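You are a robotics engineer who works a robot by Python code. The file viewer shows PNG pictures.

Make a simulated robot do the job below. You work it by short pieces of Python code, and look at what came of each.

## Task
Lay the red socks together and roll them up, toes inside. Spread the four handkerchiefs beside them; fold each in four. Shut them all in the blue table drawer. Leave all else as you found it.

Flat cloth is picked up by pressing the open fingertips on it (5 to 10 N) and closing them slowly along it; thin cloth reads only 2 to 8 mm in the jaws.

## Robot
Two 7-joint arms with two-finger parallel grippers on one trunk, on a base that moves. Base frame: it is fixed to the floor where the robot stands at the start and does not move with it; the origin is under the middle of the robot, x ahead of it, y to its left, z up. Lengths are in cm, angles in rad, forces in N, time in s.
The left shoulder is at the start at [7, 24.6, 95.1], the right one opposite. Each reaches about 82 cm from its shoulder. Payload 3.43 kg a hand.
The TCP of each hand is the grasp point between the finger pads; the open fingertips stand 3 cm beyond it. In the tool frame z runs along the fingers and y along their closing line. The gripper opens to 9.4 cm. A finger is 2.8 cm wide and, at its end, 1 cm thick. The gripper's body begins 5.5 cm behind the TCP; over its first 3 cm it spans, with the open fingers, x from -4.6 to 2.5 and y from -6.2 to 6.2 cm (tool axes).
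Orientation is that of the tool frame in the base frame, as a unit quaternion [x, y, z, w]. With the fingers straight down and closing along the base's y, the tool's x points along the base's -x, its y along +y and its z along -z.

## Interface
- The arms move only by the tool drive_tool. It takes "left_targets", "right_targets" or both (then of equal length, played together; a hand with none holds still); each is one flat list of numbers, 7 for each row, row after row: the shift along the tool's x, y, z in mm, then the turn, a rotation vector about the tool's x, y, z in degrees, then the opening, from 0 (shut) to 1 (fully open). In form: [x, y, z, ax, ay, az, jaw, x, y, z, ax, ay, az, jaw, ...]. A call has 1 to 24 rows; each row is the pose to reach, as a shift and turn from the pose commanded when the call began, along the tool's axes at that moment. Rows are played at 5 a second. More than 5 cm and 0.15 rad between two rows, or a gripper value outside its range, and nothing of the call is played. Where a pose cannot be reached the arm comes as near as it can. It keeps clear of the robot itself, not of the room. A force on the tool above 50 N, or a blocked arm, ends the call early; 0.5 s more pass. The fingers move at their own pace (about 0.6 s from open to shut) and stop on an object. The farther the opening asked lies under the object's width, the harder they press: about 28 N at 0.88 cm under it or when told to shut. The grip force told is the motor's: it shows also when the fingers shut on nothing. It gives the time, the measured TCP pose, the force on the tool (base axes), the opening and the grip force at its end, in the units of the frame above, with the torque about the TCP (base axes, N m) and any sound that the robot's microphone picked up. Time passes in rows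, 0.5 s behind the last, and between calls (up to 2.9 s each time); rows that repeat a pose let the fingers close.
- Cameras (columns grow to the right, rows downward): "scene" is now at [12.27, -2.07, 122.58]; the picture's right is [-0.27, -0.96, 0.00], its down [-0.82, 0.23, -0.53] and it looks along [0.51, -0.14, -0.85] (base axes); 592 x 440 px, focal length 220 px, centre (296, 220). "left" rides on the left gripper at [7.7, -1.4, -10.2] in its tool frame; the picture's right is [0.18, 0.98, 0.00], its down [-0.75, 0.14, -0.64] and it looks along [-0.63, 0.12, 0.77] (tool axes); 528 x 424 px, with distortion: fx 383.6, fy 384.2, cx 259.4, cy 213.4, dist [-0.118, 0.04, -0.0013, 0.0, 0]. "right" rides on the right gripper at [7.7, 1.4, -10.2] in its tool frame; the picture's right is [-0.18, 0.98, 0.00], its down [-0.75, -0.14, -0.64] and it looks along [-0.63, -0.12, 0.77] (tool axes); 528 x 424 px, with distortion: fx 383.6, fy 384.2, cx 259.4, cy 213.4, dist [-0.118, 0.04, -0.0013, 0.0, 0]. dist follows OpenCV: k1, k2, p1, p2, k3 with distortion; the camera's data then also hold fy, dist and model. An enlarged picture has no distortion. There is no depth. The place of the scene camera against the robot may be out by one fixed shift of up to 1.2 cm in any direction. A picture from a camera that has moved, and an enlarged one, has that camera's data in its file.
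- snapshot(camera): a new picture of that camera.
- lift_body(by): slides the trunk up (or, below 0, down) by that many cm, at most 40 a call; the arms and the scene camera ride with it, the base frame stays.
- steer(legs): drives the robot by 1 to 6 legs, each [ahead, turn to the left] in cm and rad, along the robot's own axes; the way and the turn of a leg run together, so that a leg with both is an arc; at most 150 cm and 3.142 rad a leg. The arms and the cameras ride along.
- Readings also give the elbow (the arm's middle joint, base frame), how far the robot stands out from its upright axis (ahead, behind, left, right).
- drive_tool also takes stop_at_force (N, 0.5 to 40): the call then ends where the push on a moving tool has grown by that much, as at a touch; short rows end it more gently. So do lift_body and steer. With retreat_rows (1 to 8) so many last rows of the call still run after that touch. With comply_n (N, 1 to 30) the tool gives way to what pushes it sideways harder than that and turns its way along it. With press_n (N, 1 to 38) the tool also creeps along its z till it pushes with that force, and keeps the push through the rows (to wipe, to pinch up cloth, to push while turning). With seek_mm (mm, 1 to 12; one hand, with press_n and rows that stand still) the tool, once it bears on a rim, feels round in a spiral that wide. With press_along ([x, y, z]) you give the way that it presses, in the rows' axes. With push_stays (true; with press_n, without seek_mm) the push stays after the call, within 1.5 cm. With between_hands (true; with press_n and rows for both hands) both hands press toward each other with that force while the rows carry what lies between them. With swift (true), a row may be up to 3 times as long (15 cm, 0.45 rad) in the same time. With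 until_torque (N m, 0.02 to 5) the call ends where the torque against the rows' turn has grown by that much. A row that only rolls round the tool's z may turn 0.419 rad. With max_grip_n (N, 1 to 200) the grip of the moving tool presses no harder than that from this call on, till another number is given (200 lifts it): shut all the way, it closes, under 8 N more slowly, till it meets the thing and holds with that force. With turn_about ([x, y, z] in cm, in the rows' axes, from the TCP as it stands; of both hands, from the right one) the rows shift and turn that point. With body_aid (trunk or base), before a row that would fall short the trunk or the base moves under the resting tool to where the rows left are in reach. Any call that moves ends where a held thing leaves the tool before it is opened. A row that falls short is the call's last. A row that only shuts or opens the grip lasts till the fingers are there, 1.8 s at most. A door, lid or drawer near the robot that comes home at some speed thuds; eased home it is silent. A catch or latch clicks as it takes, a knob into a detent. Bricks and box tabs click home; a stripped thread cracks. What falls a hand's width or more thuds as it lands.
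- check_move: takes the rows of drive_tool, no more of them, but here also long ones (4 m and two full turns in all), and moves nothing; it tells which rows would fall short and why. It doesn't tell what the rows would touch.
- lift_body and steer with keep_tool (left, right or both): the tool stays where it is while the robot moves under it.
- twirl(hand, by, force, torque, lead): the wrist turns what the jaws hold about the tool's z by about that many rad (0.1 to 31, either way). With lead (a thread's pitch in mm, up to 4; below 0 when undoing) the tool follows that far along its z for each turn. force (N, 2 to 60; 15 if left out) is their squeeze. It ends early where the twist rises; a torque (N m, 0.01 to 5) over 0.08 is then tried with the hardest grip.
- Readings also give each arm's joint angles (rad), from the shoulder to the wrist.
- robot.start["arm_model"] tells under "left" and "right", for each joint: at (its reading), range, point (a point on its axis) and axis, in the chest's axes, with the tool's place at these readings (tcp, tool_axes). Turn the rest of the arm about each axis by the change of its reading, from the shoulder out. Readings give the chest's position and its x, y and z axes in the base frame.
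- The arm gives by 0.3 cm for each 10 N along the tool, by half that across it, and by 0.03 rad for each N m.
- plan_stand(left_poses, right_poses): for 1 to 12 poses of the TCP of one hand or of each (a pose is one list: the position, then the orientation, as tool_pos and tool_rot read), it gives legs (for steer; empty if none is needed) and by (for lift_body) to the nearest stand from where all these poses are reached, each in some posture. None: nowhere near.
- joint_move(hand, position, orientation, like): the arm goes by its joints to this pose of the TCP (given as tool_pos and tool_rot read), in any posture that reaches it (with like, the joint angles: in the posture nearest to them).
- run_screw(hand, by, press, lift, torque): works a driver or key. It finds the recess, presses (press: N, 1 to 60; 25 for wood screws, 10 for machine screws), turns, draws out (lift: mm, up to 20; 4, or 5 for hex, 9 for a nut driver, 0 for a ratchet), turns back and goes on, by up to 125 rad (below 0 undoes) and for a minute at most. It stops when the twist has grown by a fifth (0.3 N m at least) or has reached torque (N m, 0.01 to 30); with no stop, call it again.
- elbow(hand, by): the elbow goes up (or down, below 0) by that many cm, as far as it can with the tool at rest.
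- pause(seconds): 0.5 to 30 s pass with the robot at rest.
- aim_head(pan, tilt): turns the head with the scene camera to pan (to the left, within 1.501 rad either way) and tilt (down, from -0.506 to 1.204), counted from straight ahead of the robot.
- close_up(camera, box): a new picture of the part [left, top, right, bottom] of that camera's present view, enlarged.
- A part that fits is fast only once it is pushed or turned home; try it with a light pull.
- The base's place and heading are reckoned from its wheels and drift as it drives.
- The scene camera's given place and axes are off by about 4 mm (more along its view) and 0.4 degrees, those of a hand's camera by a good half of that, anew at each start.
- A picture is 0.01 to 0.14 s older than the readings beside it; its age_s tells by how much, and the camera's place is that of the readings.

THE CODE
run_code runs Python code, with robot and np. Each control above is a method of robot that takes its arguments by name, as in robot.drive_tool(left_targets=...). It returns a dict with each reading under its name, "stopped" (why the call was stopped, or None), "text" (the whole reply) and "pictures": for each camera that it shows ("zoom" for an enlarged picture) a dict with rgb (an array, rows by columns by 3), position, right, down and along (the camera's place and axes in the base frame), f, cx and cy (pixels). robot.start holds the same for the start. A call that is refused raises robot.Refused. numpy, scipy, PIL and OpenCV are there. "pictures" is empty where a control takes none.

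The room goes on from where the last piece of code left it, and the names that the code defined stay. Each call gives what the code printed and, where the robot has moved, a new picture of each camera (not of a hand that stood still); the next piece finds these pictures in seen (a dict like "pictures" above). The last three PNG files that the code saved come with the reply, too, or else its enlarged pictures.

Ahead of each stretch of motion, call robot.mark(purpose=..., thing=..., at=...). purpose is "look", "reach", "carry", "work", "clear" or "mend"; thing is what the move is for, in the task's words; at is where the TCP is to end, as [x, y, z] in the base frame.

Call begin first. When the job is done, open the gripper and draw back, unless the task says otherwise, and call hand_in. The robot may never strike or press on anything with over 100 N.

Request:
begin()

```text
The code runs in /workdir/runs/start0.
clock: 0.0
left_tool_pos: [43.54, 15.28, 88.32]
left_tool_rot: [-0.001, 1.0, 0.0, -0.001]
left_force: [0.0, 0.0, 0.0]
left_wrist_torque: [0.0, 0.0, 0.0]
left_grip_width: 9.4
left_finger_force: 0.1
left_joint angles: [2.651, 0.56, 0.71, 1.969, -0.36, -1.457, 1.283]
left_elbow: [21.0, 38.4, 116.6]
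right_tool_pos: [41.83, -25.39, 80.67]
right_tool_rot: [0.002, 1.0, 0.001, -0.001]
right_force: [0.0, 0.0, 0.0]
right_wrist_torque: [0.0, 0.0, 0.0]
right_grip_width: 9.4
right_finger_force: 0.0
right_joint angles: [2.693, 0.859, 0.447, 2.149, 1.688, 1.365, -2.735]
right_elbow: [18.0, -45.7, 111.9]
trunk travel left (down, up): [-53.1, 30.9]
robot x, y, heading: [-0.08, -0.02, 0.002]
stands out: [49.0, 27.0, 46.0, 54.0]
chest position: [0.01, -0.01, 95.1]
chest axes: [[1.0, 0.0, -0.0001], [0.0, 1.0, 0.0001], [0.0001, -0.0001, 1.0]]
head pan, tilt: [-0.276, 1.018]
at 0 s; pictures: scene, right, left
```

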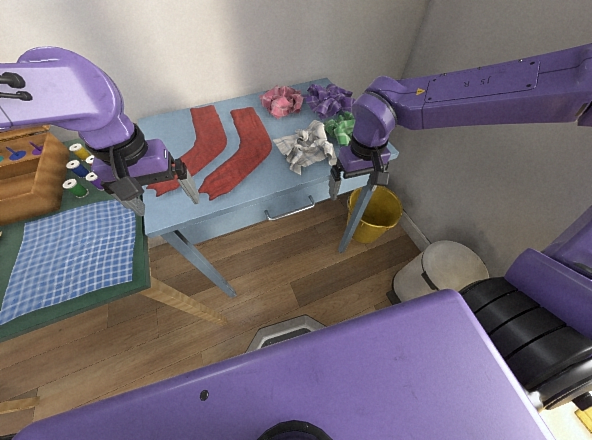

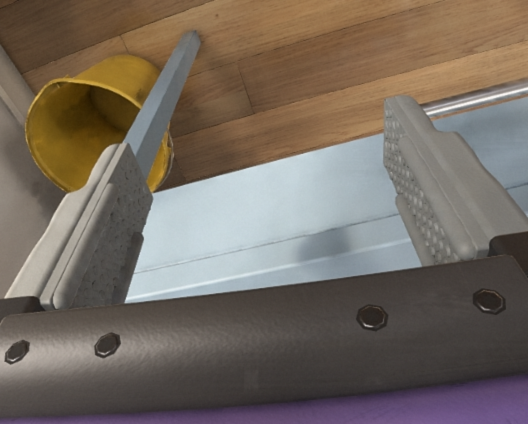

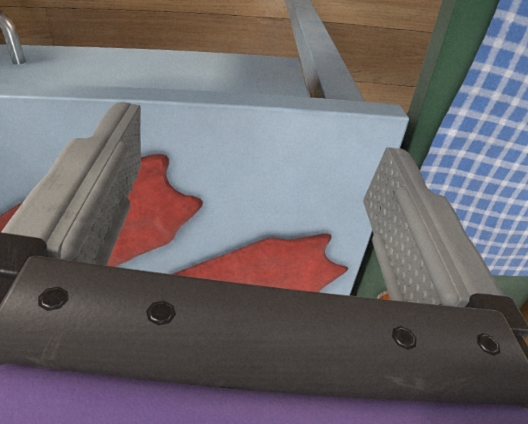

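```python
print(robot.start.keys())
for k,v in robot.start['pictures'].items():
    print(k,{a:b for a,b in v.items() if a!='rgb'})
print(robot.start['arm_model'])
r=robot.close_up(camera='scene',box=[130,60,410,270])
print(r['text'])
print({a:b for a,b in r['pictures']['zoom'].items() if a!='rgb'}, r['pictures']['zoom']['rgb'].shape)
r=robot.close_up(camera='scene',box=[250,70,390,180])
r=robot.close_up(camera='scene',box=[140,90,290,210])
```

```text
dict_keys(['stopped', 'text', 'clock', 'left_tool_pos', 'left_tool_rot', 'left_force', 'left_wrist_torque', 'left_grip_width', 'left_finger_force', 'left_joint angles', 'left_elbow', 'right_tool_pos', 'right_tool_rot', 'right_force', 'right_wrist_torque', 'right_grip_width', 'right_finger_force', 'right_joint angles', 'right_elbow', 'trunk travel left (down, up)', 'robot x, y, heading', 'stands out', 'chest position', 'chest axes', 'head pan, tilt', 'pictures', 'arm_model'])
scene {'position': array([ 12.27,  -2.07, 122.58]), 'right': array([-0.273, -0.962,  0.   ]), 'down': array([-0.8188,  0.2324, -0.525 ]), 'along': array([ 0.505 , -0.1433, -0.8511]), 'f': 219.6, 'cx': 296.0, 'cy': 220.0, 'age_s': 0.076}
right {'position': array([ 34.2 , -23.83,  90.96]), 'right': array([0.1871, 0.9824, 0.0015]), 'down': array([ 0.7549, -0.1448,  0.6397]), 'along': array([ 0.6286, -0.1185, -0.7686]), 'f': 383.6, 'cx': 259.4, 'cy': 213.4, 'fy': 384.2, 'dist': array([-0.118 ,  0.04  , -0.0013,  0.    ,  0.    ]), 'model': 'radial', 'age_s': 0.072}
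left {'position': array([35.87, 13.82, 98.48]), 'right': array([-0.1864,  0.9825,  0.0012]), 'down': array([0.7553, 0.1424, 0.6398]), 'along': array([ 0.6285,  0.1203, -0.7685]), 'f': 383.6, 'cx': 259.4, 'cy': 213.4, 'fy': 384.2, 'dist': array([-0.118 ,  0.04  , -0.0013,  0.    ,  0.    ]), 'model': 'radial', 'age_s': 0.077}
{'left': {'at': [2.65133, 0.56077, 0.71052, 1.96821, -0.35989, -1.457, 1.28317], 'range': [[-1.15192, 2.96706], [-0.40143, 2.56563], [-2.56563, 2.56563], [0.03491, 2.51327], [-2.86234, 2.86234], [-2.86234, 2.86234], [-3.00197, 3.00197]], 'point': [[6.99, 17.71, 0.01], [6.99, 24.64, 0.01], [10.45, 29.25, 6.49], [21.0, 38.4, 21.49], [29.61, 31.56, 19.87], [43.55, 15.3, 12.23], [43.54, 15.3, 6.73]], 'axis': [[0.0, -1.0, 0.0001], [-0.8822, 0.0, 0.4708], [-0.3987, -0.5319, -0.7471], [0.3856, 0.6419, -0.6628], [-0.6128, 0.7152, 0.336], [-0.8294, -0.2468, 0.5012], [0.0013, 0.0, 1.0]], 'slides': [False, False, False, False, False, False, False], 'tcp': [43.52, 15.3, -6.77], 'tool_axes': [[-1.0, -0.0013, 0.0013], [-0.0013, 1.0, 0.0], [-0.0013, 0.0, -1.0]]}, 'right': {'at': [2.69304, 0.8594, 0.44593, 2.1492, 1.68756, 1.36537, -2.73511], 'range': [[-1.15192, 2.96706], [-0.40143, 2.56563], [-2.56563, 2.56563], [0.03491, 2.51327], [-2.86234, 2.86234], [-2.86234, 2.86234], [-3.00197, 3.00197]], 'point': [[6.99, -17.7, 0.01], [6.99, -24.62, 0.01], [9.45, -31.2, 5.12], [18.02, -45.71, 16.76], [27.17, -40.18, 13.75], [41.83, -25.4, 4.59], [41.82, -25.4, -0.91]], 'axis': [[0.0, -1.0, 0.0001], [0.9011, 0.0, -0.4336], [0.2831, -0.7574, 0.5884], [-0.0923, 0.5892, 0.8027], [0.6446, 0.6498, -0.4028], [-0.3396, 0.7975, -0.4987], [-0.0009, 0.0014, -1.0]], 'slides': [False, False, False, False, False, False, False], 'tcp': [41.81, -25.38, -14.41], 'tool_axes': [[-1.0, 0.004,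 0.001], [0.004, 1.0, 0.0014], [-0.0009, 0.0014, -1.0]]}}
2.10 times; it has an f, cx and cy of its own
{'position': array([ 12.27,  -2.07, 122.58]), 'right': array([-0.273, -0.962,  0.   ]), 'down': array([-0.8188,  0.2324, -0.525 ]), 'along': array([ 0.505 , -0.1433, -0.8511]), 'f': 460.1, 'cx': 350.5, 'cy': 335.2, 'age_s': 0.076} (440, 592, 3)
at 0 s; pictures: 002_zoom.png, 003_zoom.png, 004_zoom.png
```

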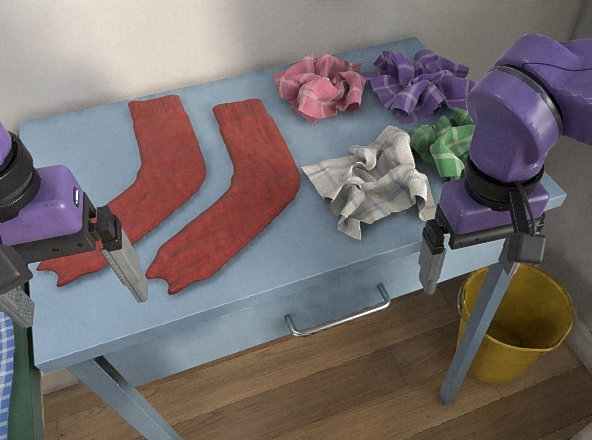

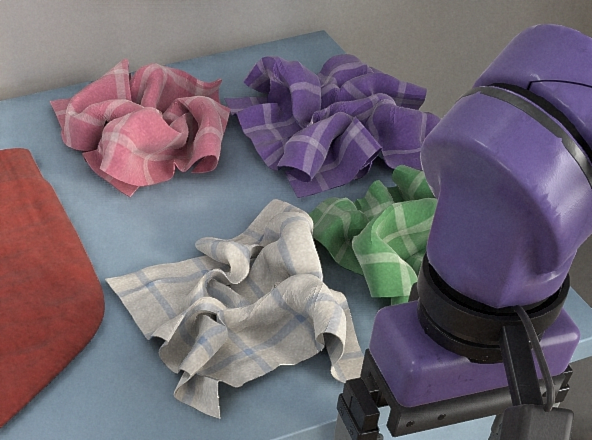

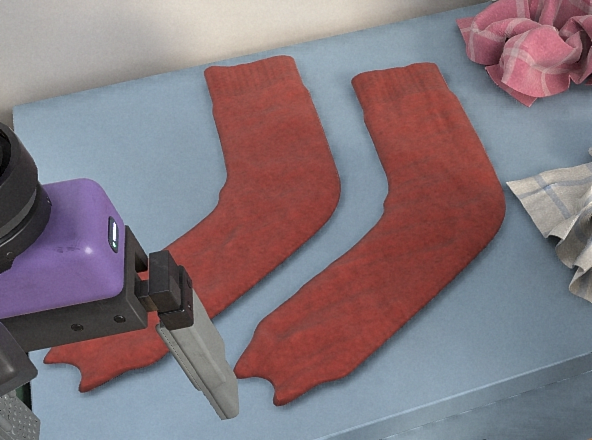

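```python
import cv2, math
from PIL import Image
from scipy.spatial.transform import Rotation as Rot
np.set_printoptions(precision=2,suppress=True,linewidth=150)
def ray(p,u,v):
    fy=p.get('fy',p['f'])
    if p.get('dist') is not None:
        K=np.array([[p['f'],0,p['cx']],[0,fy,p['cy']],[0,0,1.]])
        x,y=cv2.undistortPoints(np.array([[[u,v]]],float),K,np.array(p['dist'],float))[0,0]
    else:
        x,y=(u-p['cx'])/p['f'],(v-p['cy'])/fy
    d=np.array(p['along'])+x*np.array(p['right'])+y*np.array(p['down'])
    return np.array(p['position'],float),d/np.linalg.norm(d)
def onz(p,u,v,z):
    o,d=ray(p,u,v); return o+d*(z-o[2])/d[2]
def tri(*obs):
    A=np.zeros((3,3));b=np.zeros(3);rs=[]
    for p,u,v in obs:
        o,d=ray(p,u,v);M=np.eye(3)-np.outer(d,d);A+=M;b+=M@o;rs.append((o,M))
    X=np.linalg.solve(A,b)
    return X,[round(float(np.linalg.norm(M@(X-o))),2) for o,M in rs]
def proj(p,X):
    X=np.asarray(X,float);d=X-np.array(p['position'])
    x=d@np.array(p['right']);y=d@np.array(p['down']);z=d@np.array(p['along'])
    x=x/z;y=y/z
    if p.get('dist') is not None:
        k1,k2,p1,p2,k3=p['dist'];r2=x*x+y*y;k=1+k1*r2+k2*r2**2+k3*r2**3
        x,y=x*k+2*p1*x*y+p2*(r2+2*x*x),y*k+p1*(r2+2*y*y)+2*p2*x*y
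    return np.stack([p['cx']+p['f']*x,p['cy']+p.get('fy',p['f'])*y],-1)
Z3=r['pictures']['zoom']
S0=robot.start['pictures']
L=S0['left'];Rr=S0['right']
for a,b in [((237,376),(201,203)),((277,404),(165,155)),((45,362),(347,268)),((82,391),(329,234))]:
    print(tri((Z3,*a),(L,*b)))
Z1=robot.close_up(camera='scene',box=[130,60,410,270])['pictures']['zoom']
print(tri((Z1,35,364),(L,408,118)))
```

```text
(array([54.2 , 12.75, 76.63]), [0.51, 0.51])
(array([50.06, 10.03, 77.47]), [0.58, 0.58])
(array([55.48, 23.87, 80.2 ]), [0.61, 0.61])
(array([50.03, 20.23, 82.76]), [0.5, 0.5])
(array([42.97, 23.23, 80.24]), [0.11, 0.11])
at 0 s; pictures: 005_zoom.png
```

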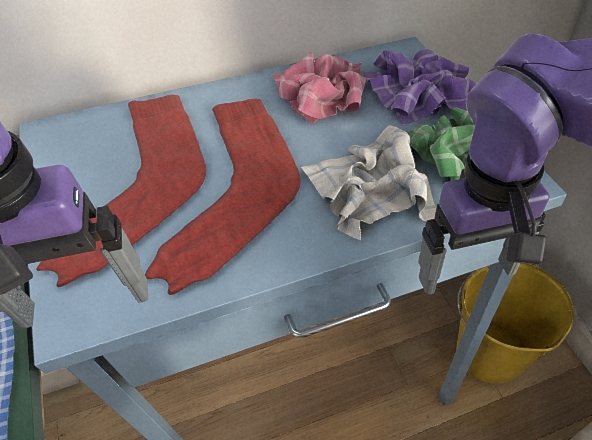

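```python
Zh=robot.close_up(camera='scene',box=[245,175,335,242])['pictures']['zoom']
ZL=robot.close_up(camera='left',box=[0,0,264,212])['pictures']['zoom']
ZR=robot.close_up(camera='right',box=[264,50,528,262])['pictures']['zoom']
```

```text
at 0 s; pictures: 006_zoom.png, 007_zoom.png, 008_zoom.png
```

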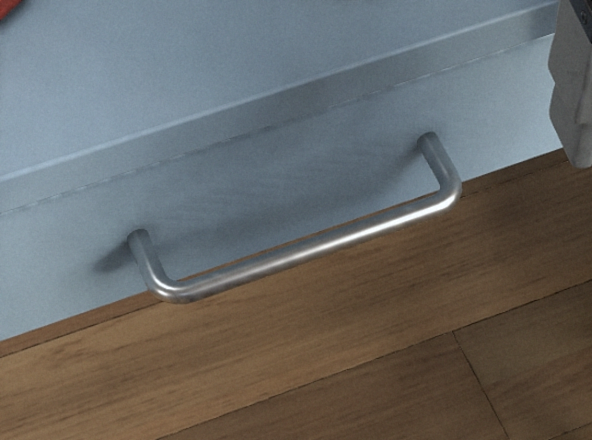

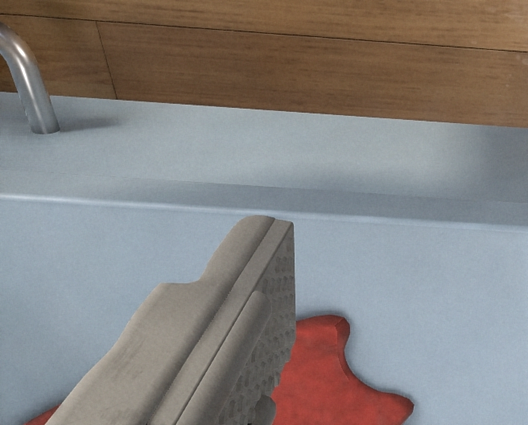

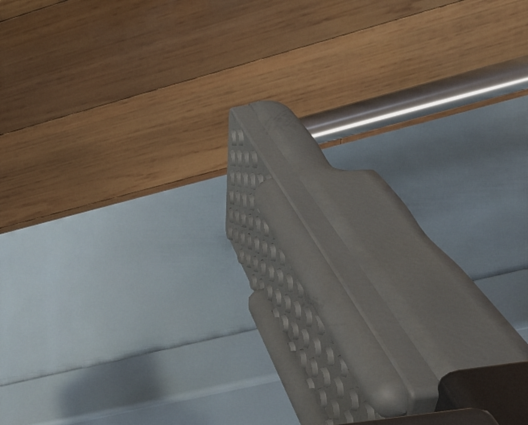

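```python
print('handle left base',tri((Zh,137,236),(ZL,46,129)))
def plane(p,a,b):
    o,d1=ray(p,*a);_,d2=ray(p,*b);n=np.cross(d1,d2);n/=np.linalg.norm(n);return n,n@o
def line_at_y(pls,y):
    A=np.array([[n[0],n[2]] for n,c in pls]);b=np.array([c-n[1]*y for n,c in pls])
    s=np.linalg.lstsq(A,b,rcond=None)[0];return s,A@s-b
top=[plane(Zh,(0,180),(556,4)),plane(ZL,(0,196),(528,229)),plane(ZR,(140,403),(275,378))]
for y in (10,-10,-20): print('top edge',y,line_at_y(top,y))
bot=[plane(Zh,(0,341),(562,149)),plane(ZL,(0,92),(528,127)),plane(ZR,(0,234),(226,175))]
for y in (10,-10,-20): print('drawer bottom edge',y,line_at_y(bot,y))
hb=[plane(Zh,(185,291),(440,201)),plane(ZR,(310,127),(528,73))]
for y in (-5,-15): print('handle',y,line_at_y(hb,y))
print('foot',tri((Z1,444,402),(Rr,192,33)))
for z in (72,74,76,78):
    print(z,[onz(Z1,*q,z)[:2] for q in [(35,364),(566,194),(415,37),(20,123)]], onz(L,408,118,z), onz(L,201,203,z),onz(Z3,237,376,z))
```

```text
handle left base (array([48.69, -3.18, 69.31]), [0.53, 0.53])
top edge 10 (array([45.72, 78.1 ]), array([0.34, 0.13, 0.21]))
top edge -10 (array([48.8 , 76.82]), array([0.5 , 0.2 , 0.31]))
top edge -20 (array([50.34, 76.18]), array([0.58, 0.23, 0.36]))
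drawer bottom edge 10 (array([46.16, 66.37]), array([ 0.44, -0.03,  0.47]))
drawer bottom edge -10 (array([48.84, 65.69]), array([ 0.5 , -0.03,  0.53]))
drawer bottom edge -20 (array([50.18, 65.35]), array([ 0.53, -0.03,  0.56]))
handle -5 (array([34.22, 88.03]), array([0., 0.]))
handle -15 (array([31.5, 94.4]), array([0., 0.]))
foot (array([ 52.6 , -40.56,   7.79]), [0.94, 0.94])
72 [array([48.94, 28.31]), array([ 58.34, -50.83]), array([111.03, -44.53]), array([101.87,  34.52])] [46.19 27.31 72.  ] [57.31 12.69 72.  ] [59.16 14.22 72.  ]
74 [array([47.49, 27.11]), array([ 56.52, -48.91]), array([107.12, -42.85]), array([98.33, 33.07])] [45.41 26.29 74.  ] [55.69 12.78 74.  ] [57.3  13.58 74.  ]
76 [array([46.04, 25.91]), array([ 54.69, -46.98]), array([103.22, -41.17]), array([94.78, 31.63])] [44.63 25.27 76.  ] [54.07 12.86 76.  ] [55.45 12.93 76.  ]
78 [array([44.59, 24.7 ]), array([ 52.87, -45.05]), array([ 99.31, -39.49]), array([91.24, 30.18])] [43.85 24.25 78.  ] [52.45 12.95 78.  ] [53.6  12.29 78.  ]
at 0 s; pictures: none, as the robot has not moved
```

```python
def topdown(p,z,x0=35,x1=110,y0=-55,y1=40,s=10,grid=5,name=None,pts=None):
    xs=np.arange(x1,x0,-1/s);ys=np.arange(y1,y0,-1/s)
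    X,Y=np.meshgrid(xs,ys,indexing='ij')
    P=np.stack([X,Y,np.full_like(X,z)],-1)
    uv=proj(p,P).astype(np.float32)
    dz=(P-np.array(p['position']))@np.array(p['along'])
    uv[dz<0.5]=-10
    im=cv2.remap(np.ascontiguousarray(p['rgb']),uv[...,0],uv[...,1],cv2.INTER_CUBIC)
    raw=im.copy()
    if grid:
        ov=im.copy()
        for x in range(int(np.ceil(x0/grid))*grid,int(x1)+1,grid):
            r_=int((x1-x)*s);cv2.line(ov,(0,r_),(im.shape[1],r_),(255,255,0),1)
        for y in range(int(np.ceil(y0/grid))*grid,int(y1)+1,grid):
            c_=int((y1-y)*s);cv2.line(ov,(c_,0),(c_,im.shape[0]),(255,255,0),1)
        im=cv2.addWeighted(ov,0.25,im,0.75,0)
        for x in range(int(np.ceil(x0/grid))*grid,int(x1)+1,grid):
            cv2.putText(im,str(x),(2,int((x1-x)*s)-2),cv2.FONT_HERSHEY_SIMPLEX,0.4,(255,255,0),1,cv2.LINE_AA)
        for y in range(int(np.ceil(y0/grid))*grid,int(y1)+1,grid):
            cv2.putText(im,str(y),(int((y1-y)*s)+2,12),cv2.FONT_HERSHEY_SIMPLEX,0.4,(255,255,0),1,cv2.LINE_AA)
    if pts is not None:
        for q in pts: cv2.circle(im,(int((y1-q[1])*s),int((x1-q[0])*s)),3,(0,255,255),-1)
    if name: Image.fromarray(im).save(name)
    return raw
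topdown(Z1,76,name='top.png');
topdown(Z3,76.5,x0=45,x1=100,y0=-20,y1=35,s=16,name='top2.png');
```

```text
at 0 s; pictures: top.png, top2.png
```

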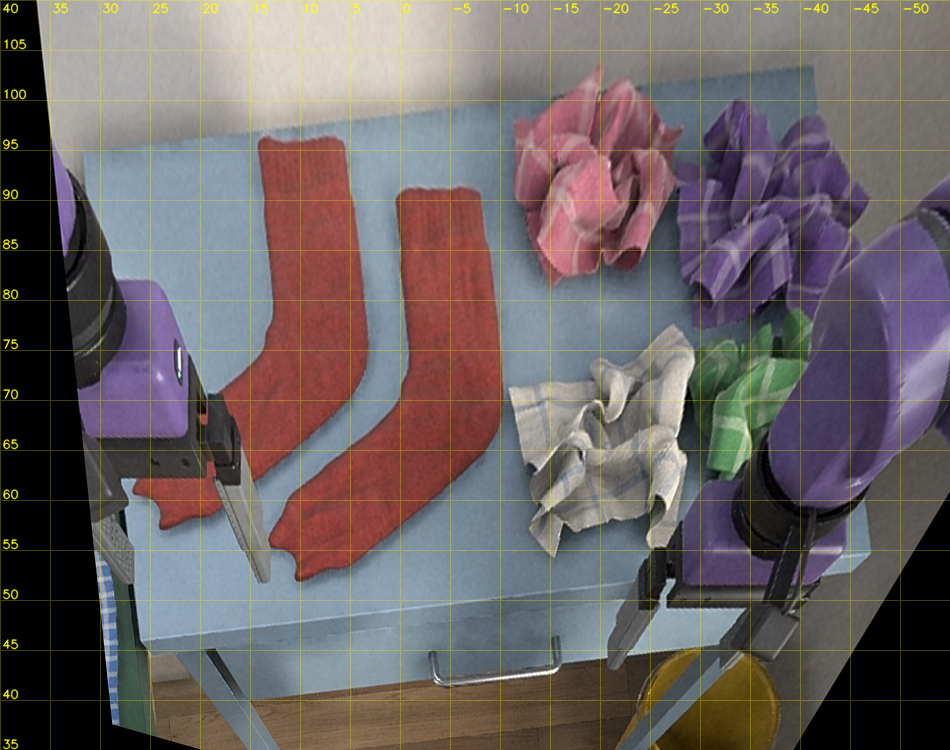

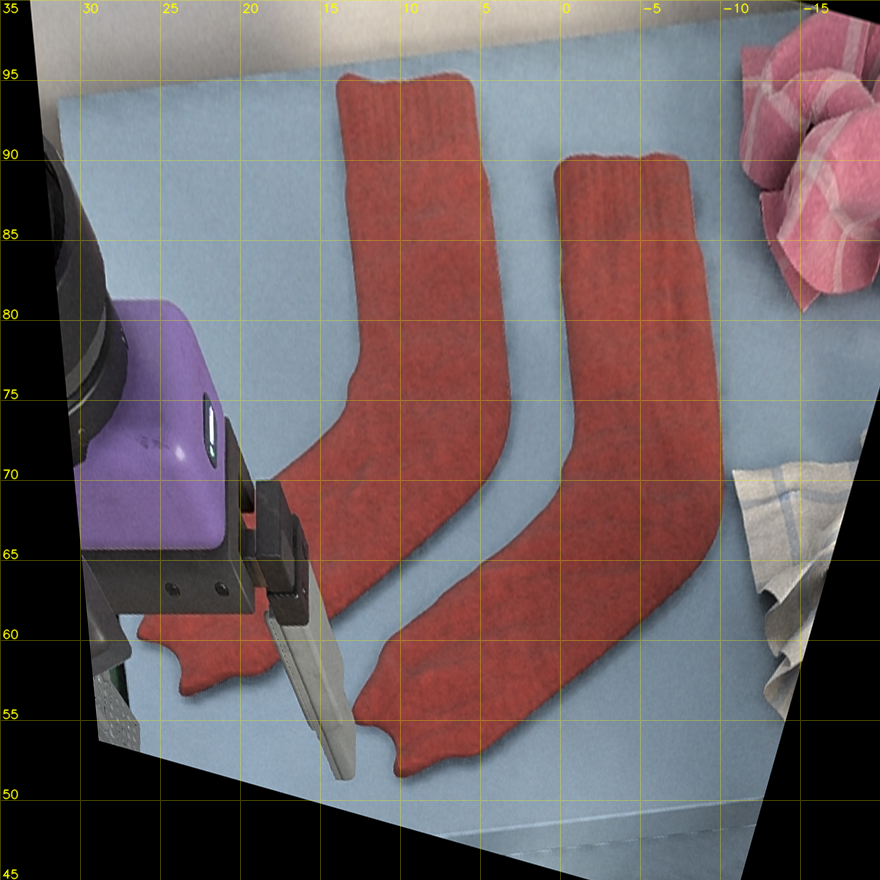

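```python
Zb=robot.close_up(camera='scene',box=[140,215,380,393])['pictures']['zoom']
Zg=robot.close_up(camera='scene',box=[0,100,200,350])['pictures']['zoom']
Zw=robot.close_up(camera='scene',box=[300,0,592,330])['pictures']['zoom']
sc=S0['scene']
for n,q,z in [('blue FL foot',(233,295),0),('blue FR foot',(341,251),0),('green foot',(224,324),0),('green corner',(150,283),75),('wall floor',(420,243),0),('wall floor2',(400,210),0),('bin',(440,270),35),('base',(285,318),28)]:
    print(n,onz(sc,*q,z))
```

```text
blue FL foot [48.4  23.16  0.  ]
blue FR foot [ 56.45 -42.83   0.  ]
green foot [35.31 29.38  0.  ]
green corner [33.72 24.67 75.  ]
wall floor [ 48.13 -91.65   0.  ]
wall floor2 [ 73.47 -92.39   0.  ]
bin [ 24.86 -67.14  35.  ]
base [25.63 -1.32 28.  ]
at 0 s; pictures: 009_zoom.png, 010_zoom.png, 011_zoom.png
```

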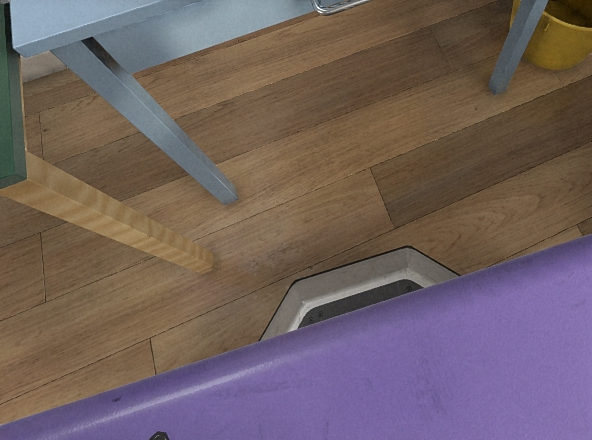

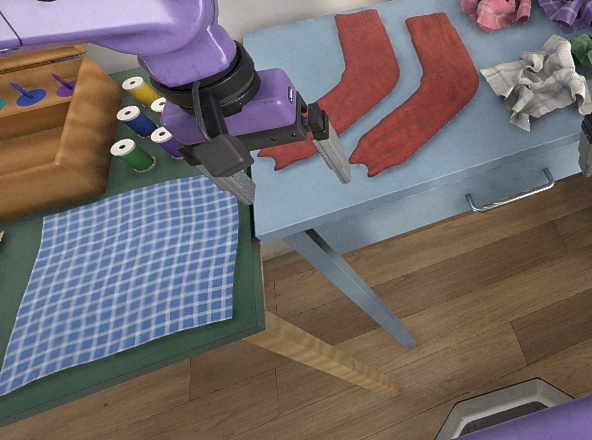

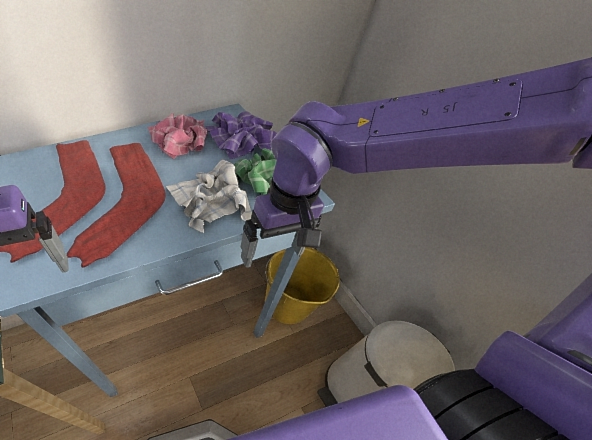

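```python
for z in (10,20,30): print(z,[onz(Zb,*q,z)[:2] for q in [(259,341),(294,280),(410,246),(461,274)]])
print('back wall at floor',onz(Zb,28,84,0),onz(Zb,68,70,0),onz(Zg,265,260,0))
print('spools',[onz(Zg,*q,79)[:2] for q in [(125,148),(127,113),(133,84),(160,103),(160,133)]])
print('box',[onz(Zg,*q,z)[:2] for q,z in [((108,190),75),((85,55),88),((65,165),84)]])
print('green edge',[onz(Zg,*q,75)[:2] for q in [(266,330),(255,240),(247,180)]])
AM=robot.start['arm_model']
def fk(hand,q,full=False):
    m=AM[hand];Rm=np.eye(3);t=np.zeros(3);pts=[];axs=[]
    for i in range(7):
        a=np.array(m['axis'][i]);a=a/np.linalg.norm(a);p=np.array(m['point'][i])
        pts.append(Rm@p+t);axs.append(Rm@a)
        Ri=Rot.from_rotvec(a*(q[i]-m['at'][i])).as_matrix()
        t=t+Rm@(p-Ri@p);Rm=Rm@Ri
    P=Rm@np.array(m['tcp'])+t;Rt=Rm@np.array(m['tool_axes']).T
    return (P,Rt,np.array(pts),np.array(axs)) if full else (P,Rt)
print(fk('left',robot.start['left_joint angles']))
for h in ('left','right'):
    p=np.array(AM[h]['point']);print(np.linalg.norm(p[3]-p[1]),np.linalg.norm(p[5]-p[3]),np.linalg.norm(np.array(AM[h]['tcp'])-p[5]))
print(fk('left',np.zeros(7),True))
print(fk('right',np.zeros(7),True))
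```

```text
10 [array([19.23, 19.2 ]), array([27.17, 11.38]), array([ 26.88, -11.27]), array([ 19.59, -19.05])]
20 [array([18.61, 17.31]), array([25.84, 10.18]), array([ 25.58, -10.45]), array([ 18.94, -17.54])]
30 [array([18.  , 15.42]), array([24.52,  8.99]), array([24.29, -9.63]), array([ 18.29, -16.03])]
back wall at floor [89.17 67.32  0.  ] [90.45 57.95  0.  ] [90.09 67.84  0.  ]
spools [array([64.58, 43.74]), array([72.46, 45.19]), array([79.64, 45.86]), array([73.49, 40.65]), array([66.43, 39.36])]
box [array([60.97, 48.38]), array([74.18, 43.82]), array([57.54, 45.1 ])]
green edge [array([32.64, 24.38]), array([46.04, 26.58]), array([57.26, 28.52])]
(array([43.49, 15.31, -6.82]), array([[-1., -0., -0.],
       [-0.,  1.,  0.],
       [ 0.,  0., -1.]]))
29.103403581024672 33.583628451970455 19.000023684195764
29.103461993378037 33.5785809706128 19.000021052619918
(array([  6.99,  24.63, -81.4 ]), array([[-1.,  0., -0.],
       [ 0.,  1., -0.],
       [ 0., -0., -1.]]), array([[  6.99,  17.71,   0.01],
       [  6.99,  24.64,   0.01],
       [  6.99,  24.64,  -8.66],
       [  4.03,  24.63, -28.94],
       [  6.99,  24.63, -39.66],
       [  6.99,  24.64, -62.4 ],
       [  6.99,  24.63, -67.9 ]]), array([[ 0.  , -1.  ,  0.  ],
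       [ 1.  , -0.  ,  0.  ],
       [-0.  ,  0.  ,  1.  ],
       [ 0.  ,  1.  , -0.  ],
       [ 0.  ,  0.  ,  1.  ],
       [ 0.  , -0.87,  0.5 ],
       [ 0.  ,  0.  ,  1.  ]]))
(array([  7.  , -24.61, -81.39]), array([[-1., -0.,  0.],
       [-0.,  1.,  0.],
       [ 0.,  0., -1.]]), array([[  6.99, -17.7 ,   0.01],
       [  6.99, -24.62,   0.01],
       [  6.99, -24.62,  -8.68],
       [  4.02, -24.62, -28.94],
       [  6.99, -24.62, -39.64],
       [  6.99, -24.62, -62.39],
       [  7.  , -24.62, -67.89]]), array([[ 0.  , -1.  ,  0.  ],
       [-1.  ,  0.  , -0.  ],
       [ 0.  , -0.  , -1.  ],
       [-0.  ,  1.  , -0.  ],
       [ 0.  ,  0.  , -1.  ],
       [ 0.  , -0.87, -0.5 ],
       [ 0.  ,  0.  , -1.  ]]))
at 0 s; pictures: none, as the robot has not moved
```

```python
S=dict(robot.start)
CMD={}
def pose(h,s=None):
    s=s or S
    return np.array(s[h+'_tool_pos'],float),Rot.from_quat(s[h+'_tool_rot'])
def sync(h=None):
    for k in ([h] if h else ['left','right']): CMD[k]=pose(k)
JAW={'left':1.0,'right':1.0}
def upd(r,show=True):
    global S
    S={**S,**{k:v for k,v in r.items() if k!='pictures'}}
    if show: brief()
    return r
def brief():
    print('t',S['clock'],'stopped:',S.get('stopped'))
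    for h in ('left','right'):
        p,R=pose(h);M=R.as_matrix()
        print(' ',h,'pos',p,'z',M[:,2],'y',M[:,1],'F',np.array(S[h+'_force']),'w',S[h+'_grip_width'],'gf',S[h+'_finger_force'],'q',np.array(S[h+'_joint angles']))
sync()
robot.mark(purpose='reach',thing='red socks',at=[68,-24,96])
r=upd(robot.lift_body(by=14))
r=upd(robot.steer(legs=[[12.8,-0.35],[13.0,0.468]]),False)
print(r['text']);sync()
```

```text
t 2.4 stopped: None
  left pos [ 43.52  15.3  102.3 ] z [-0. -0. -1.] y [-0.  1.  0.] F [ 0.   0.6 -0.2] w 9.4 gf 0.0 q [ 2.65  0.56  0.71  1.97 -0.36 -1.46  1.28]
  right pos [ 41.83 -25.41  94.59] z [-0.  0. -1.] y [0. 1. 0.] F [ 0.4  0.9 -0.1] w 9.4 gf 0.1 q [ 2.69  0.86  0.45  2.15  1.69  1.36 -2.74]
clock: 5.9
left_tool_pos: [66.52, 16.35, 102.33]
left_tool_rot: [-0.058, 0.998, 0.0, -0.001]
left_force: [0.4, 0.5, 0.2]
left_wrist_torque: [-0.07, 0.06, -0.03]
left_grip_width: 9.4
left_finger_force: 0.1
left_joint angles: [2.655, 0.56, 0.709, 1.969, -0.356, -1.457, 1.281]
left_elbow: [41.5, 36.7, 130.6]
right_tool_pos: [69.44, -24.26, 94.7]
right_tool_rot: [-0.055, 0.998, 0.001, -0.001]
right_force: [0.5, 0.6, -0.2]
right_wrist_torque: [-0.08, 0.07, 0.01]
right_grip_width: 9.4
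right_finger_force: 0.1
right_joint angles: [2.695, 0.859, 0.447, 2.149, 1.689, 1.367, -2.737]
right_elbow: [48.1, -47.1, 125.8]
trunk travel left (down, up): [-67.0, 17.0]
robot x, y, heading: [25.13, -3.64, 0.116]
stands out: [49.0, 27.0, 46.0, 54.0]
chest position: [25.03, -3.78, 109.03]
chest axes: [[0.9936, 0.1129, 0.0001], [-0.1129, 0.9936, 0.0003], [-0.0001, -0.0003, 1.0]]
head pan, tilt: [-0.276, 1.018]
at 6 s; pictures: scene, right, left
```

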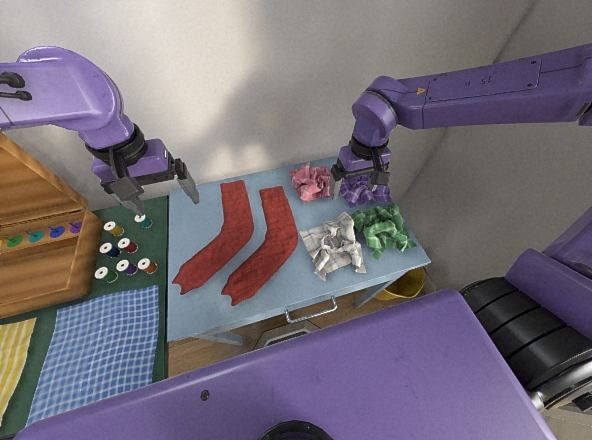

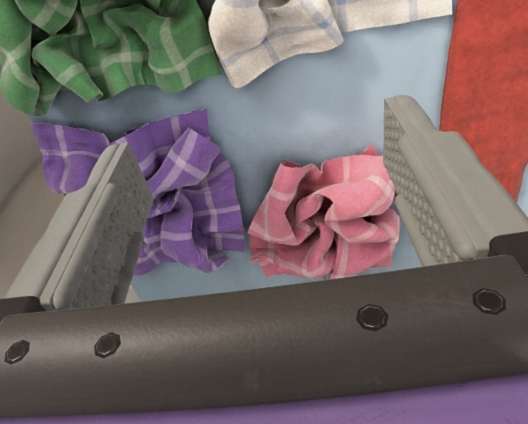

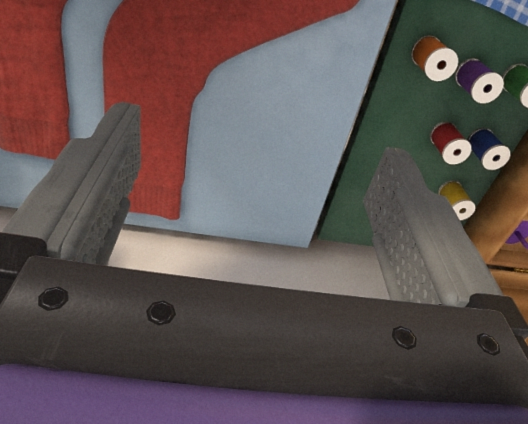

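```python
def zoom(box,cam='scene'):
    return robot.close_up(camera=cam,box=[int(b) for b in box])['pictures']['zoom']
P1=dict(seen)
Zs=zoom([150,160,350,309+0])
Zt=zoom([150,140,440,356])
a=topdown(Zt,75.5,x0=40,x1=108,y0=-55,y1=40,s=10,name='top.png')
topdown(P1['left'],75.5,x0=60,x1=105,y0=-10,y1=50,s=14,name='topL.png')
topdown(P1['right'],75.5,x0=60,x1=108,y0=-50,y1=10,s=14,name='topR.png');
print({a:b for a,b in Zt.items() if a!='rgb'})
```

```text
{'position': array([ 37.44,  -4.44, 136.51]), 'right': array([-0.16, -0.99, -0.  ]), 'down': array([-0.84,  0.14, -0.53]), 'along': array([ 0.52, -0.09, -0.85]), 'f': 447.3, 'cx': 298.0, 'cy': 163.0, 'age_s': 0.093}
at 6 s; pictures: top.png, topL.png, topR.png
```

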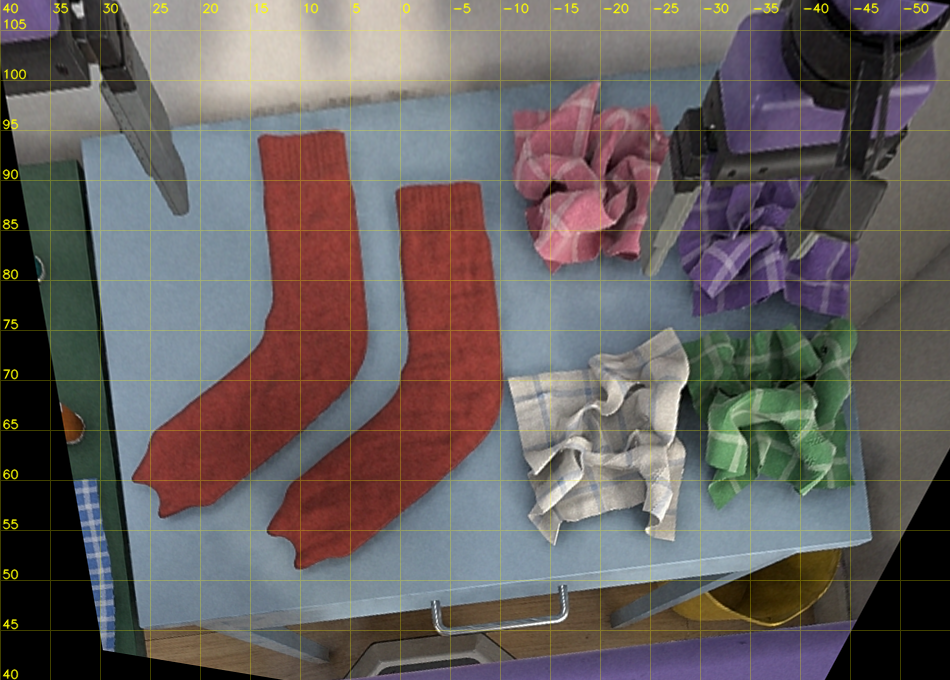

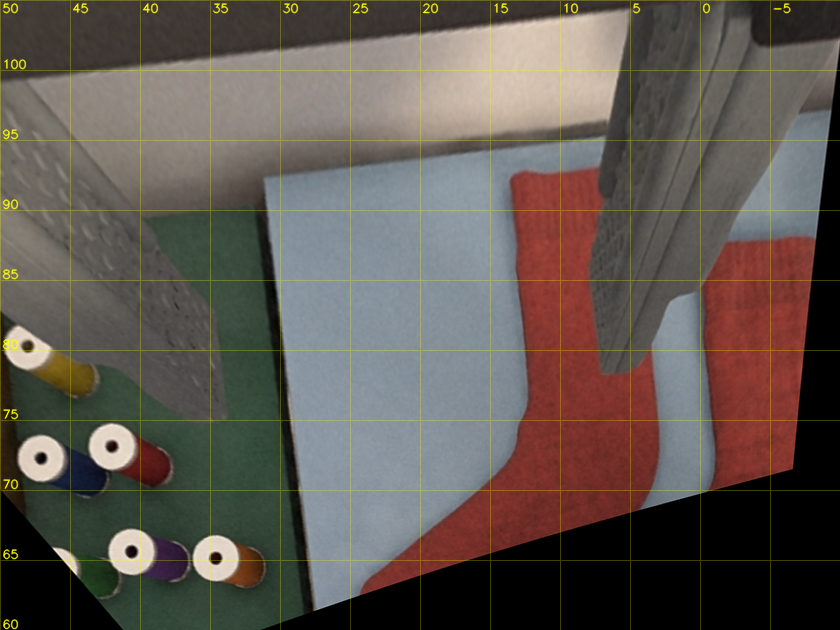

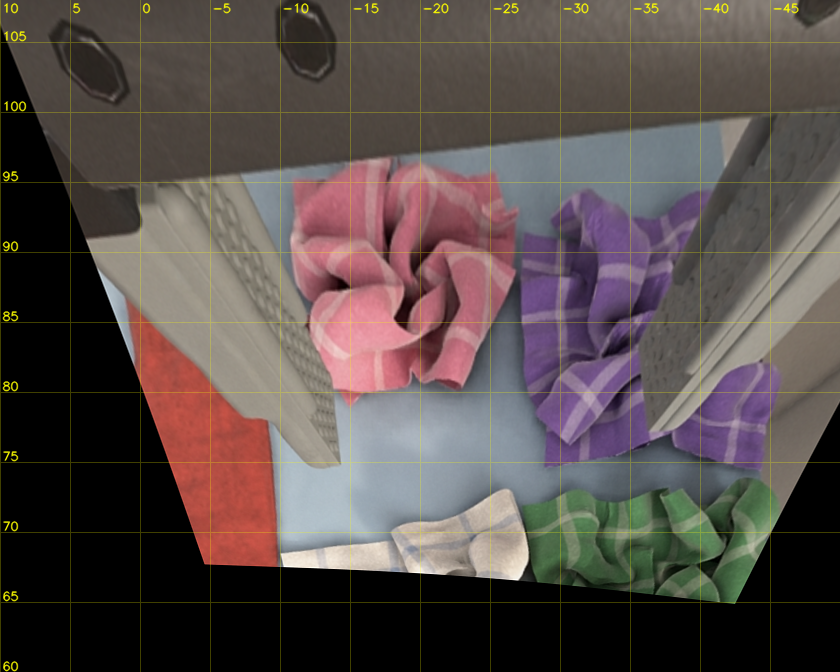

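```python
from scipy.optimize import least_squares
def patch(p,c,z,half,s=20):
    return topdown(p,z,x0=c[0]-half,x1=c[0]+half-1e-6,y0=c[1]-half,y1=c[1]+half-1e-6,s=s,grid=0)
def feat(im):
    g=cv2.GaussianBlur(np.log(im.astype(np.float32)+8),(0,0),2.0)
    return np.dstack([g[...,0]-g[...,2],g[...,1]-g[...,2],g.mean(-1)*0.6])
def match(p1,c1,p2,c2,z,half=1.6,srch=1.0,s=20):
    A=feat(patch(p1,c1,z,half,s));B=feat(patch(p2,c2,z,half+srch,s))
    m=cv2.matchTemplate(B,A,cv2.TM_CCOEFF_NORMED);_,mx,_,(j,i)=cv2.minMaxLoc(m)
    c=np.array([c2[0]+srch-i/s,c2[1]+srch-j/s,z])
    return proj(p1,[c1[0],c1[1],z]),proj(p2,c),mx,c
Za=zoom([155,165,275,254]);Zp=zoom([280,150,420,254]);Zq=zoom([155,230,275,319])
OBS=[] # (list of (camname,pic,uv), height above table or None)
for pic,c1,cam,c2,h in [(Za,(94.0,31.9),'left',(92.3,31.1),0),(Za,(94.2,14.2),'left',(92.5,13.6),.3),(Za,(73.5,13.8),'left',(72.3,13.3),.3),
      (Zp,(76.3,-29.4),'right',(74.6,-28.9),None),(Zp,(76.4,-45.2),'right',(74.4,-44.3),None),(Zp,(96.8,-11.3),'right',(95,-11),None),(Zp,(70.2,-10.9),'right',(68.5,-10.2),None),(Zp,(81,-15.5),'right',(79.2,-15),None)]:
    u1,u2,mx,c=match(pic,c1,P1[cam],c2,75.5,half=1.2)
    print(c1,c,round(mx,2))
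    if mx>0.8: OBS.append(([('scene',pic,u1),(cam,P1[cam],u2)],h))
def adj(p,x):
    q=dict(p);B=np.array([p['right'],p['down'],p['along']],float).T
    U,_,Vt=np.linalg.svd(B);B=U@Vt
    q['position']=np.array(p['position'])+B@x[:3];B2=B@Rot.from_rotvec(x[3:6]).as_matrix()
    q['right'],q['down'],q['along']=B2.T
    return q
CAMS=['scene','left','right']
def bundle(OBS,zprior=(75.7,1.0),x0=None):
    n=len(OBS)
    X0=[onz(o[0][-1][1],*o[0][-1][2],75.7) for o in OBS]
    def res(v):
        out=[v[0:3]/0.7,v[3:6]/0.005,v[6:9]/0.15,v[9:12]/0.003,v[12:15]/0.15,v[15:18]/0.003,[(v[18]-zprior[0])/zprior[1]]]
        for k,(ob,h) in enumerate(OBS):
            X=v[19+3*k:22+3*k]
            if h is not None: out.append([(X[2]-v[18]-h)/0.15])
            for cn,p,uv in ob:
                i=CAMS.index(cn)*6;q=adj(p,v[i:i+6]);o,d=ray(q,*uv);e=(X-o)-d*((X-o)@d);out.append(e/0.08)
        return np.concatenate(out)
    s=least_squares(res,np.r_[np.zeros(18),zprior[0],np.ravel(X0)],loss='soft_l1')
    return s
sb=bundle(OBS);print(sb.cost,sb.x[:19].round(4)*np.r_[[1,1,1,57,57,57]*3,1]);print(sb.x[19:].reshape(-1,3))
```

```text
(94.0, 31.9) [92.3  31.25 75.5 ] 0.98
(94.2, 14.2) [92.35 13.6  75.5 ] 0.99
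(73.5, 13.8) [72.05 13.35 75.5 ] 1.0
(76.3, -29.4) [ 74.65 -29.05  75.5 ] 0.99
(76.4, -45.2) [ 74.1 -44.9  75.5] 0.94
(96.8, -11.3) [ 94.9  -10.95  75.5 ] 0.91
(70.2, -10.9) [ 68.75 -10.4   75.5 ] 0.96
(81, -15.5) [ 79.35 -15.2   75.5 ] 0.99
2.434111166908094 [ 0.09  0.59  0.22 -0.48  0.08  0.09  0.    0.01 -0.   -0.02 -0.   -0.02 -0.    0.01 -0.   -0.05  0.02 -0.02 75.78]
[[ 92.08  31.13  75.77]
 [ 91.88  13.63  76.09]
 [ 71.86  13.36  76.07]
 [ 74.55 -28.96  75.89]
 [ 72.63 -42.29  79.1 ]
 [ 94.27 -11.2   76.14]
 [ 68.55 -10.75  76.23]
 [ 79.12 -15.32  75.96]]
at 6 s; pictures: 017_zoom.png, 018_zoom.png, 019_zoom.png
```

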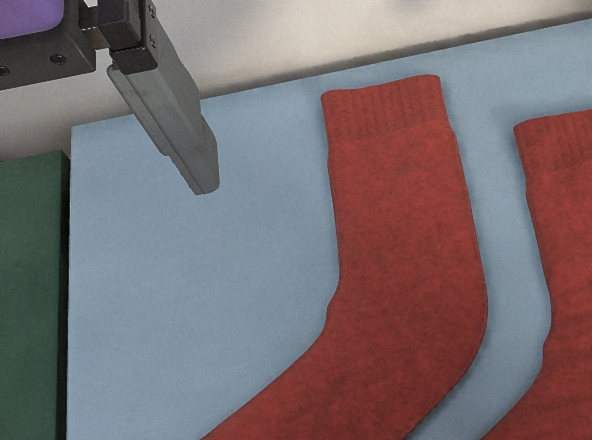

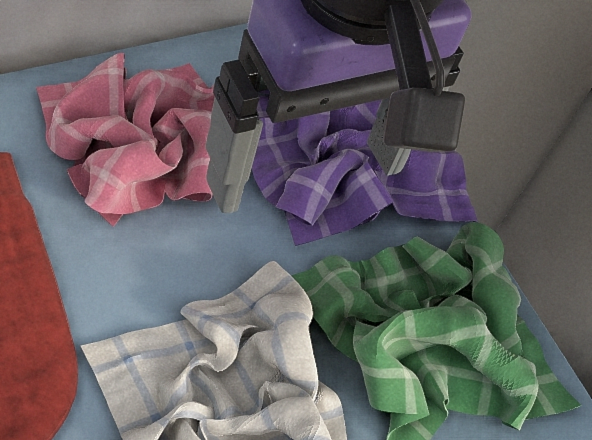

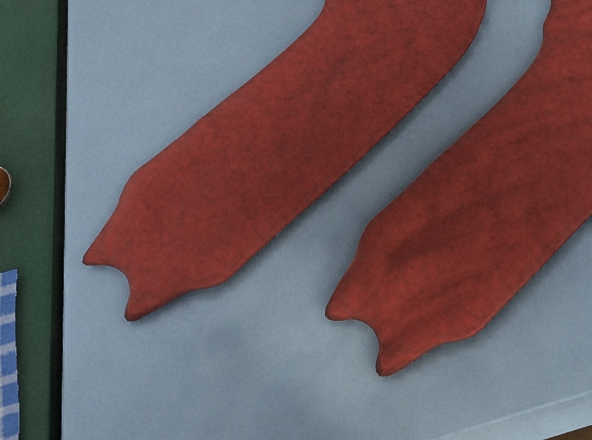

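```python
CAL={c:sb.x[6*i:6*i+6].copy() for i,c in enumerate(CAMS)}
ZT=75.8
def cal(p,cam): 
    q=adj(p,CAL[cam]);q['raw']=p;q['cam']=cam;return q
def zoom(box,cam='scene'):
    return cal(robot.close_up(camera=cam,box=[int(round(b)) for b in box])['pictures']['zoom'],cam)
def snap(cam='scene'):
    return cal(robot.snapshot(camera=cam)['pictures'][cam],cam)
Zs_c=cal(Zs,'scene')
s_=20;X1=100;Y1=32
im=topdown(Zs_c,ZT+0.5,x0=45,x1=X1,y0=-14,y1=Y1,s=s_,grid=0).astype(float)
m=((im[...,0]>1.45*im[...,1])&(im[...,0]>1.5*im[...,2])).astype(np.uint8)
m=cv2.morphologyEx(m,cv2.MORPH_OPEN,np.ones((3,3)))
n,lab,st,cen=cv2.connectedComponentsWithStats(m)
idx=np.argsort(-st[1:,4])[:2]+1
socks=[]
for i in sorted(idx,key=lambda i:cen[i][0]):
    ii,jj=np.nonzero(lab==i);P=np.c_[X1-ii/s_,Y1-jj/s_];c=P.mean(0);w,v=np.linalg.eigh(np.cov(P.T))
    cont=cv2.findContours((lab==i).astype(np.uint8),cv2.RETR_EXTERNAL,cv2.CHAIN_APPROX_NONE)[0][0][:,0]
    socks.append(np.c_[X1-cont[:,1]/s_,Y1-cont[:,0]/s_]);print(len(P)/s_**2,c,np.degrees(np.arctan(v[1,1]/v[0,1])))
from scipy.spatial import cKDTree
T=cKDTree(socks[0]);c1=socks[1].mean(0)
def tf(v,P): 
    c,s=np.cos(v[2]),np.sin(v[2]);return (P-c1)@np.array([[c,s],[-s,c]])+c1+v[:2]
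fit=least_squares(lambda v:T.query(tf(v,socks[1]))[0],[5,13.5,0]);print(fit.x,np.degrees(fit.x[2]),np.abs(fit.fun).mean())
topdown(Zs_c,ZT+0.5,x0=43,x1=100,y0=-14,y1=40,s=16,name='top.png',pts=tf(fit.x,socks[1])[::25]);
```

```text
367.7425 [72.83 11.77] -22.681384772725327
370.1375 [67.78 -1.45] -22.6800166335076
[ 5.04 13.23 -0.  ] -0.00806767048368623 0.0495257059454232
at 6 s; pictures: top.png
```

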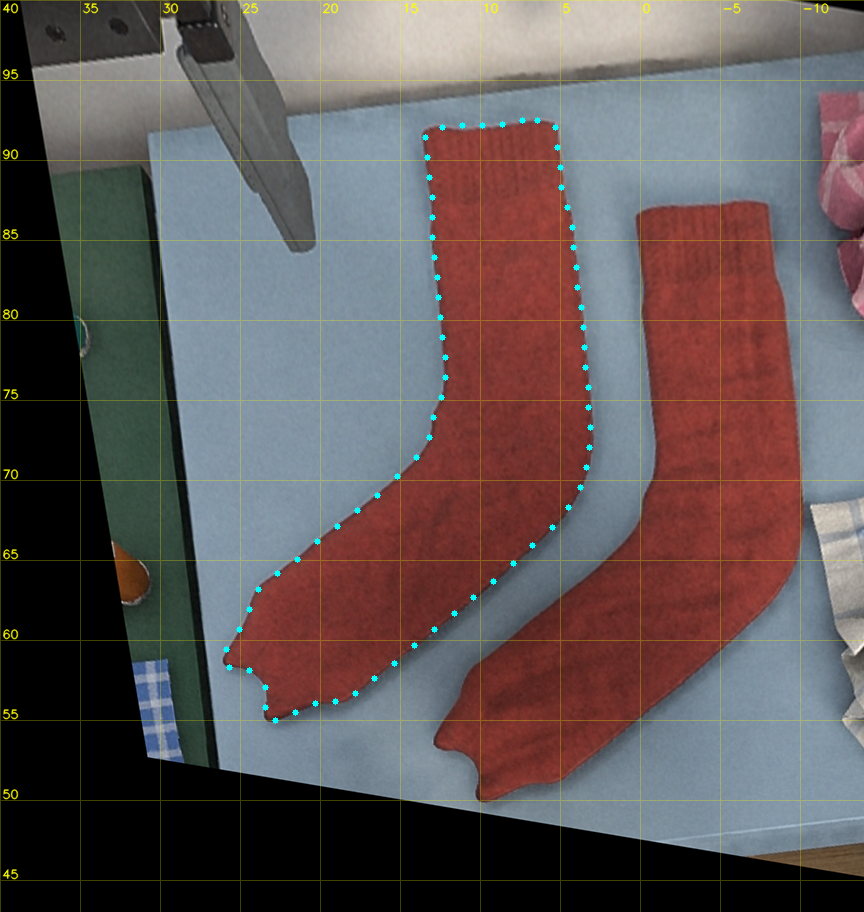

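```python
from scipy.interpolate import PchipInterpolator
from scipy.spatial.transform import Slerp
R0=Rot.from_quat([0,1,0,0])
def D(yaw=0,pitch=0,roll=0):
    return Rot.from_euler('z',yaw,degrees=True)*Rot.from_euler('x',roll,degrees=True)*Rot.from_euler('y',-pitch,degrees=True)*R0
def W(tip,R,jaw=None):
    "waypoint from the fingertip place"
    return (np.array(tip,float)-3*R.apply([0,0,1]),R,jaw)
def tip(h,cmd=False):
    p,R=CMD[h] if cmd else pose(h);return p+3*R.apply([0,0,1])
def plan(wp,v=4.0,w=0.13,ease=0.5,nmin=2):
    hands=list(wp);K=len(wp[hands[0]]);seq={}
    for h in hands:
        L_=[(CMD[h][0],CMD[h][1],JAW[h])]
        for p,R,j in wp[h]: L_.append((np.array(p,float),R,L_[-1][2] if j is None else j))
        seq[h]=L_
    vv=np.broadcast_to(v,K)
    dt=[max(max(np.linalg.norm(seq[h][k+1][0]-seq[h][k][0])/vv[k],(seq[h][k][1].inv()*seq[h][k+1][1]).magnitude()/w,abs(seq[h][k+1][2]-seq[h][k][2])/0.3,0.05) for h in hands) for k in range(K)]
    t=np.r_[0,np.cumsum(dt)];T=t[-1]
    N=max(nmin,int(np.ceil(T+2*ease)))
    while True:
        s=np.linspace(0,1,401);e=min(0.45,2*ease/N+1e-3)
        vel=np.minimum(1,np.minimum(s,1-s)/e+0.05);c=np.r_[0,np.cumsum((vel[1:]+vel[:-1])/2)];c/=c[-1]
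        tt=np.clip(np.interp(np.arange(N+1)/N,s,c)*T,0,T);out={};ok=True
        for h in hands:
            tp=np.array([a[0]+3*a[1].apply([0,0,1]) for a in seq[h]])
            Rs=Slerp(t,Rot.concatenate([a[1] for a in seq[h]]))(tt)
            if K>1:
                from scipy.interpolate import CubicHermiteSpline
                dd=PchipInterpolator(t,tp).derivative()(t);sl=np.diff(tp,axis=0)/np.diff(t)[:,None];dd[0]=sl[0];dd[-1]=sl[-1]
                P=CubicHermiteSpline(t,tp,dd)(tt)
            else: P=tp[0]+(tp[1]-tp[0])*(tt/T)[:,None]
            P=P-3*Rs.apply([0,0,1]);J=np.interp(tt,t,[a[2] for a in seq[h]])
            if np.linalg.norm(np.diff(P,axis=0),axis=1).max()>4.85 or (Rs[:-1].inv()*Rs[1:]).magnitude().max()>0.146: ok=False
            out[h]=[(P[i],Rs[i],float(np.clip(J[i],0,1))) for i in range(1,N+1)]
        if ok: return out
        N+=1
def rows(h,ps):
    p0,Rs=CMD[h];o=[]
    for p,R,j in ps: o+=list(Rs.inv().apply(p-p0)*10)+list((Rs.inv()*R).as_rotvec(degrees=True))+[j]
    return [float(a) for a in o]
LOG=[]
def play(path,show=True,**kw):
    N=len(next(iter(path.values())));nc=-(-N//24);per=-(-N//nc)
    for i in range(0,N,per):
        r=robot.drive_tool(**{h+'_targets':rows(h,ps[i:i+per]) for h,ps in path.items()},**kw);upd(r,False);LOG.append(r['text'])
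        for h,ps in path.items():
            p,R,j=ps[i:i+per][-1];pm,Rm=pose(h)
            if r['stopped'] or 'press_n' in kw or 'comply_n' in kw or np.linalg.norm(pm-p)>0.6 or (Rm.inv()*R).magnitude()>0.04:
                if not r['stopped'] and 'press_n' not in kw: print('!! off',h,pm-p,(Rm.inv()*R).magnitude())
                sync(h)
            else: CMD[h]=(p,R)
            JAW[h]=j
        extra=[l for l in r['text'].split('\n') if not l.startswith(('left_','right_','clock','trunk travel','robot x','stands out','chest ','head pan'))]
        if extra: print('  >>',extra)
        if r['stopped']: break
    if show: brief()
    return r
def check(path):
    N=len(next(iter(path.values())));ix=np.unique(np.linspace(0,N-1,min(N,24)).round().astype(int))
    r=robot.check_move(**{h+'_targets':rows(h,[ps[i] for i in ix]) for h,ps in path.items()})
    print(N,'rows:',r['text']);return r
def go(left=None,right=None,v=4.0,w=0.13,ease=0.5,dry=False,show=True,**kw):
    wp={h:x for h,x in (('left',left),('right',right)) if x}
    path=plan(wp,v,w,ease)
    if dry: return check(path)
    return play(path,show,**kw)
A=np.array([80.0,-4.35]);B=np.array([56.7,5.4]);RA=D(3,10);RB=D(-50)
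sh=np.array([5.04,13.23])
go(left=[W([*B,80],RB,.4),W([*B,76],RB),W([*(B+sh),82],RB),W([*(B+sh),76.5],RB)],right=[W([*A,80],RA,.4),W([*A,76],RA),W([*(A+sh),82],RA),W([*(A+sh),76.5],RA)],dry=True)
```

```text
18 rows: every row is in reach
at 6 s; pictures: scene
```

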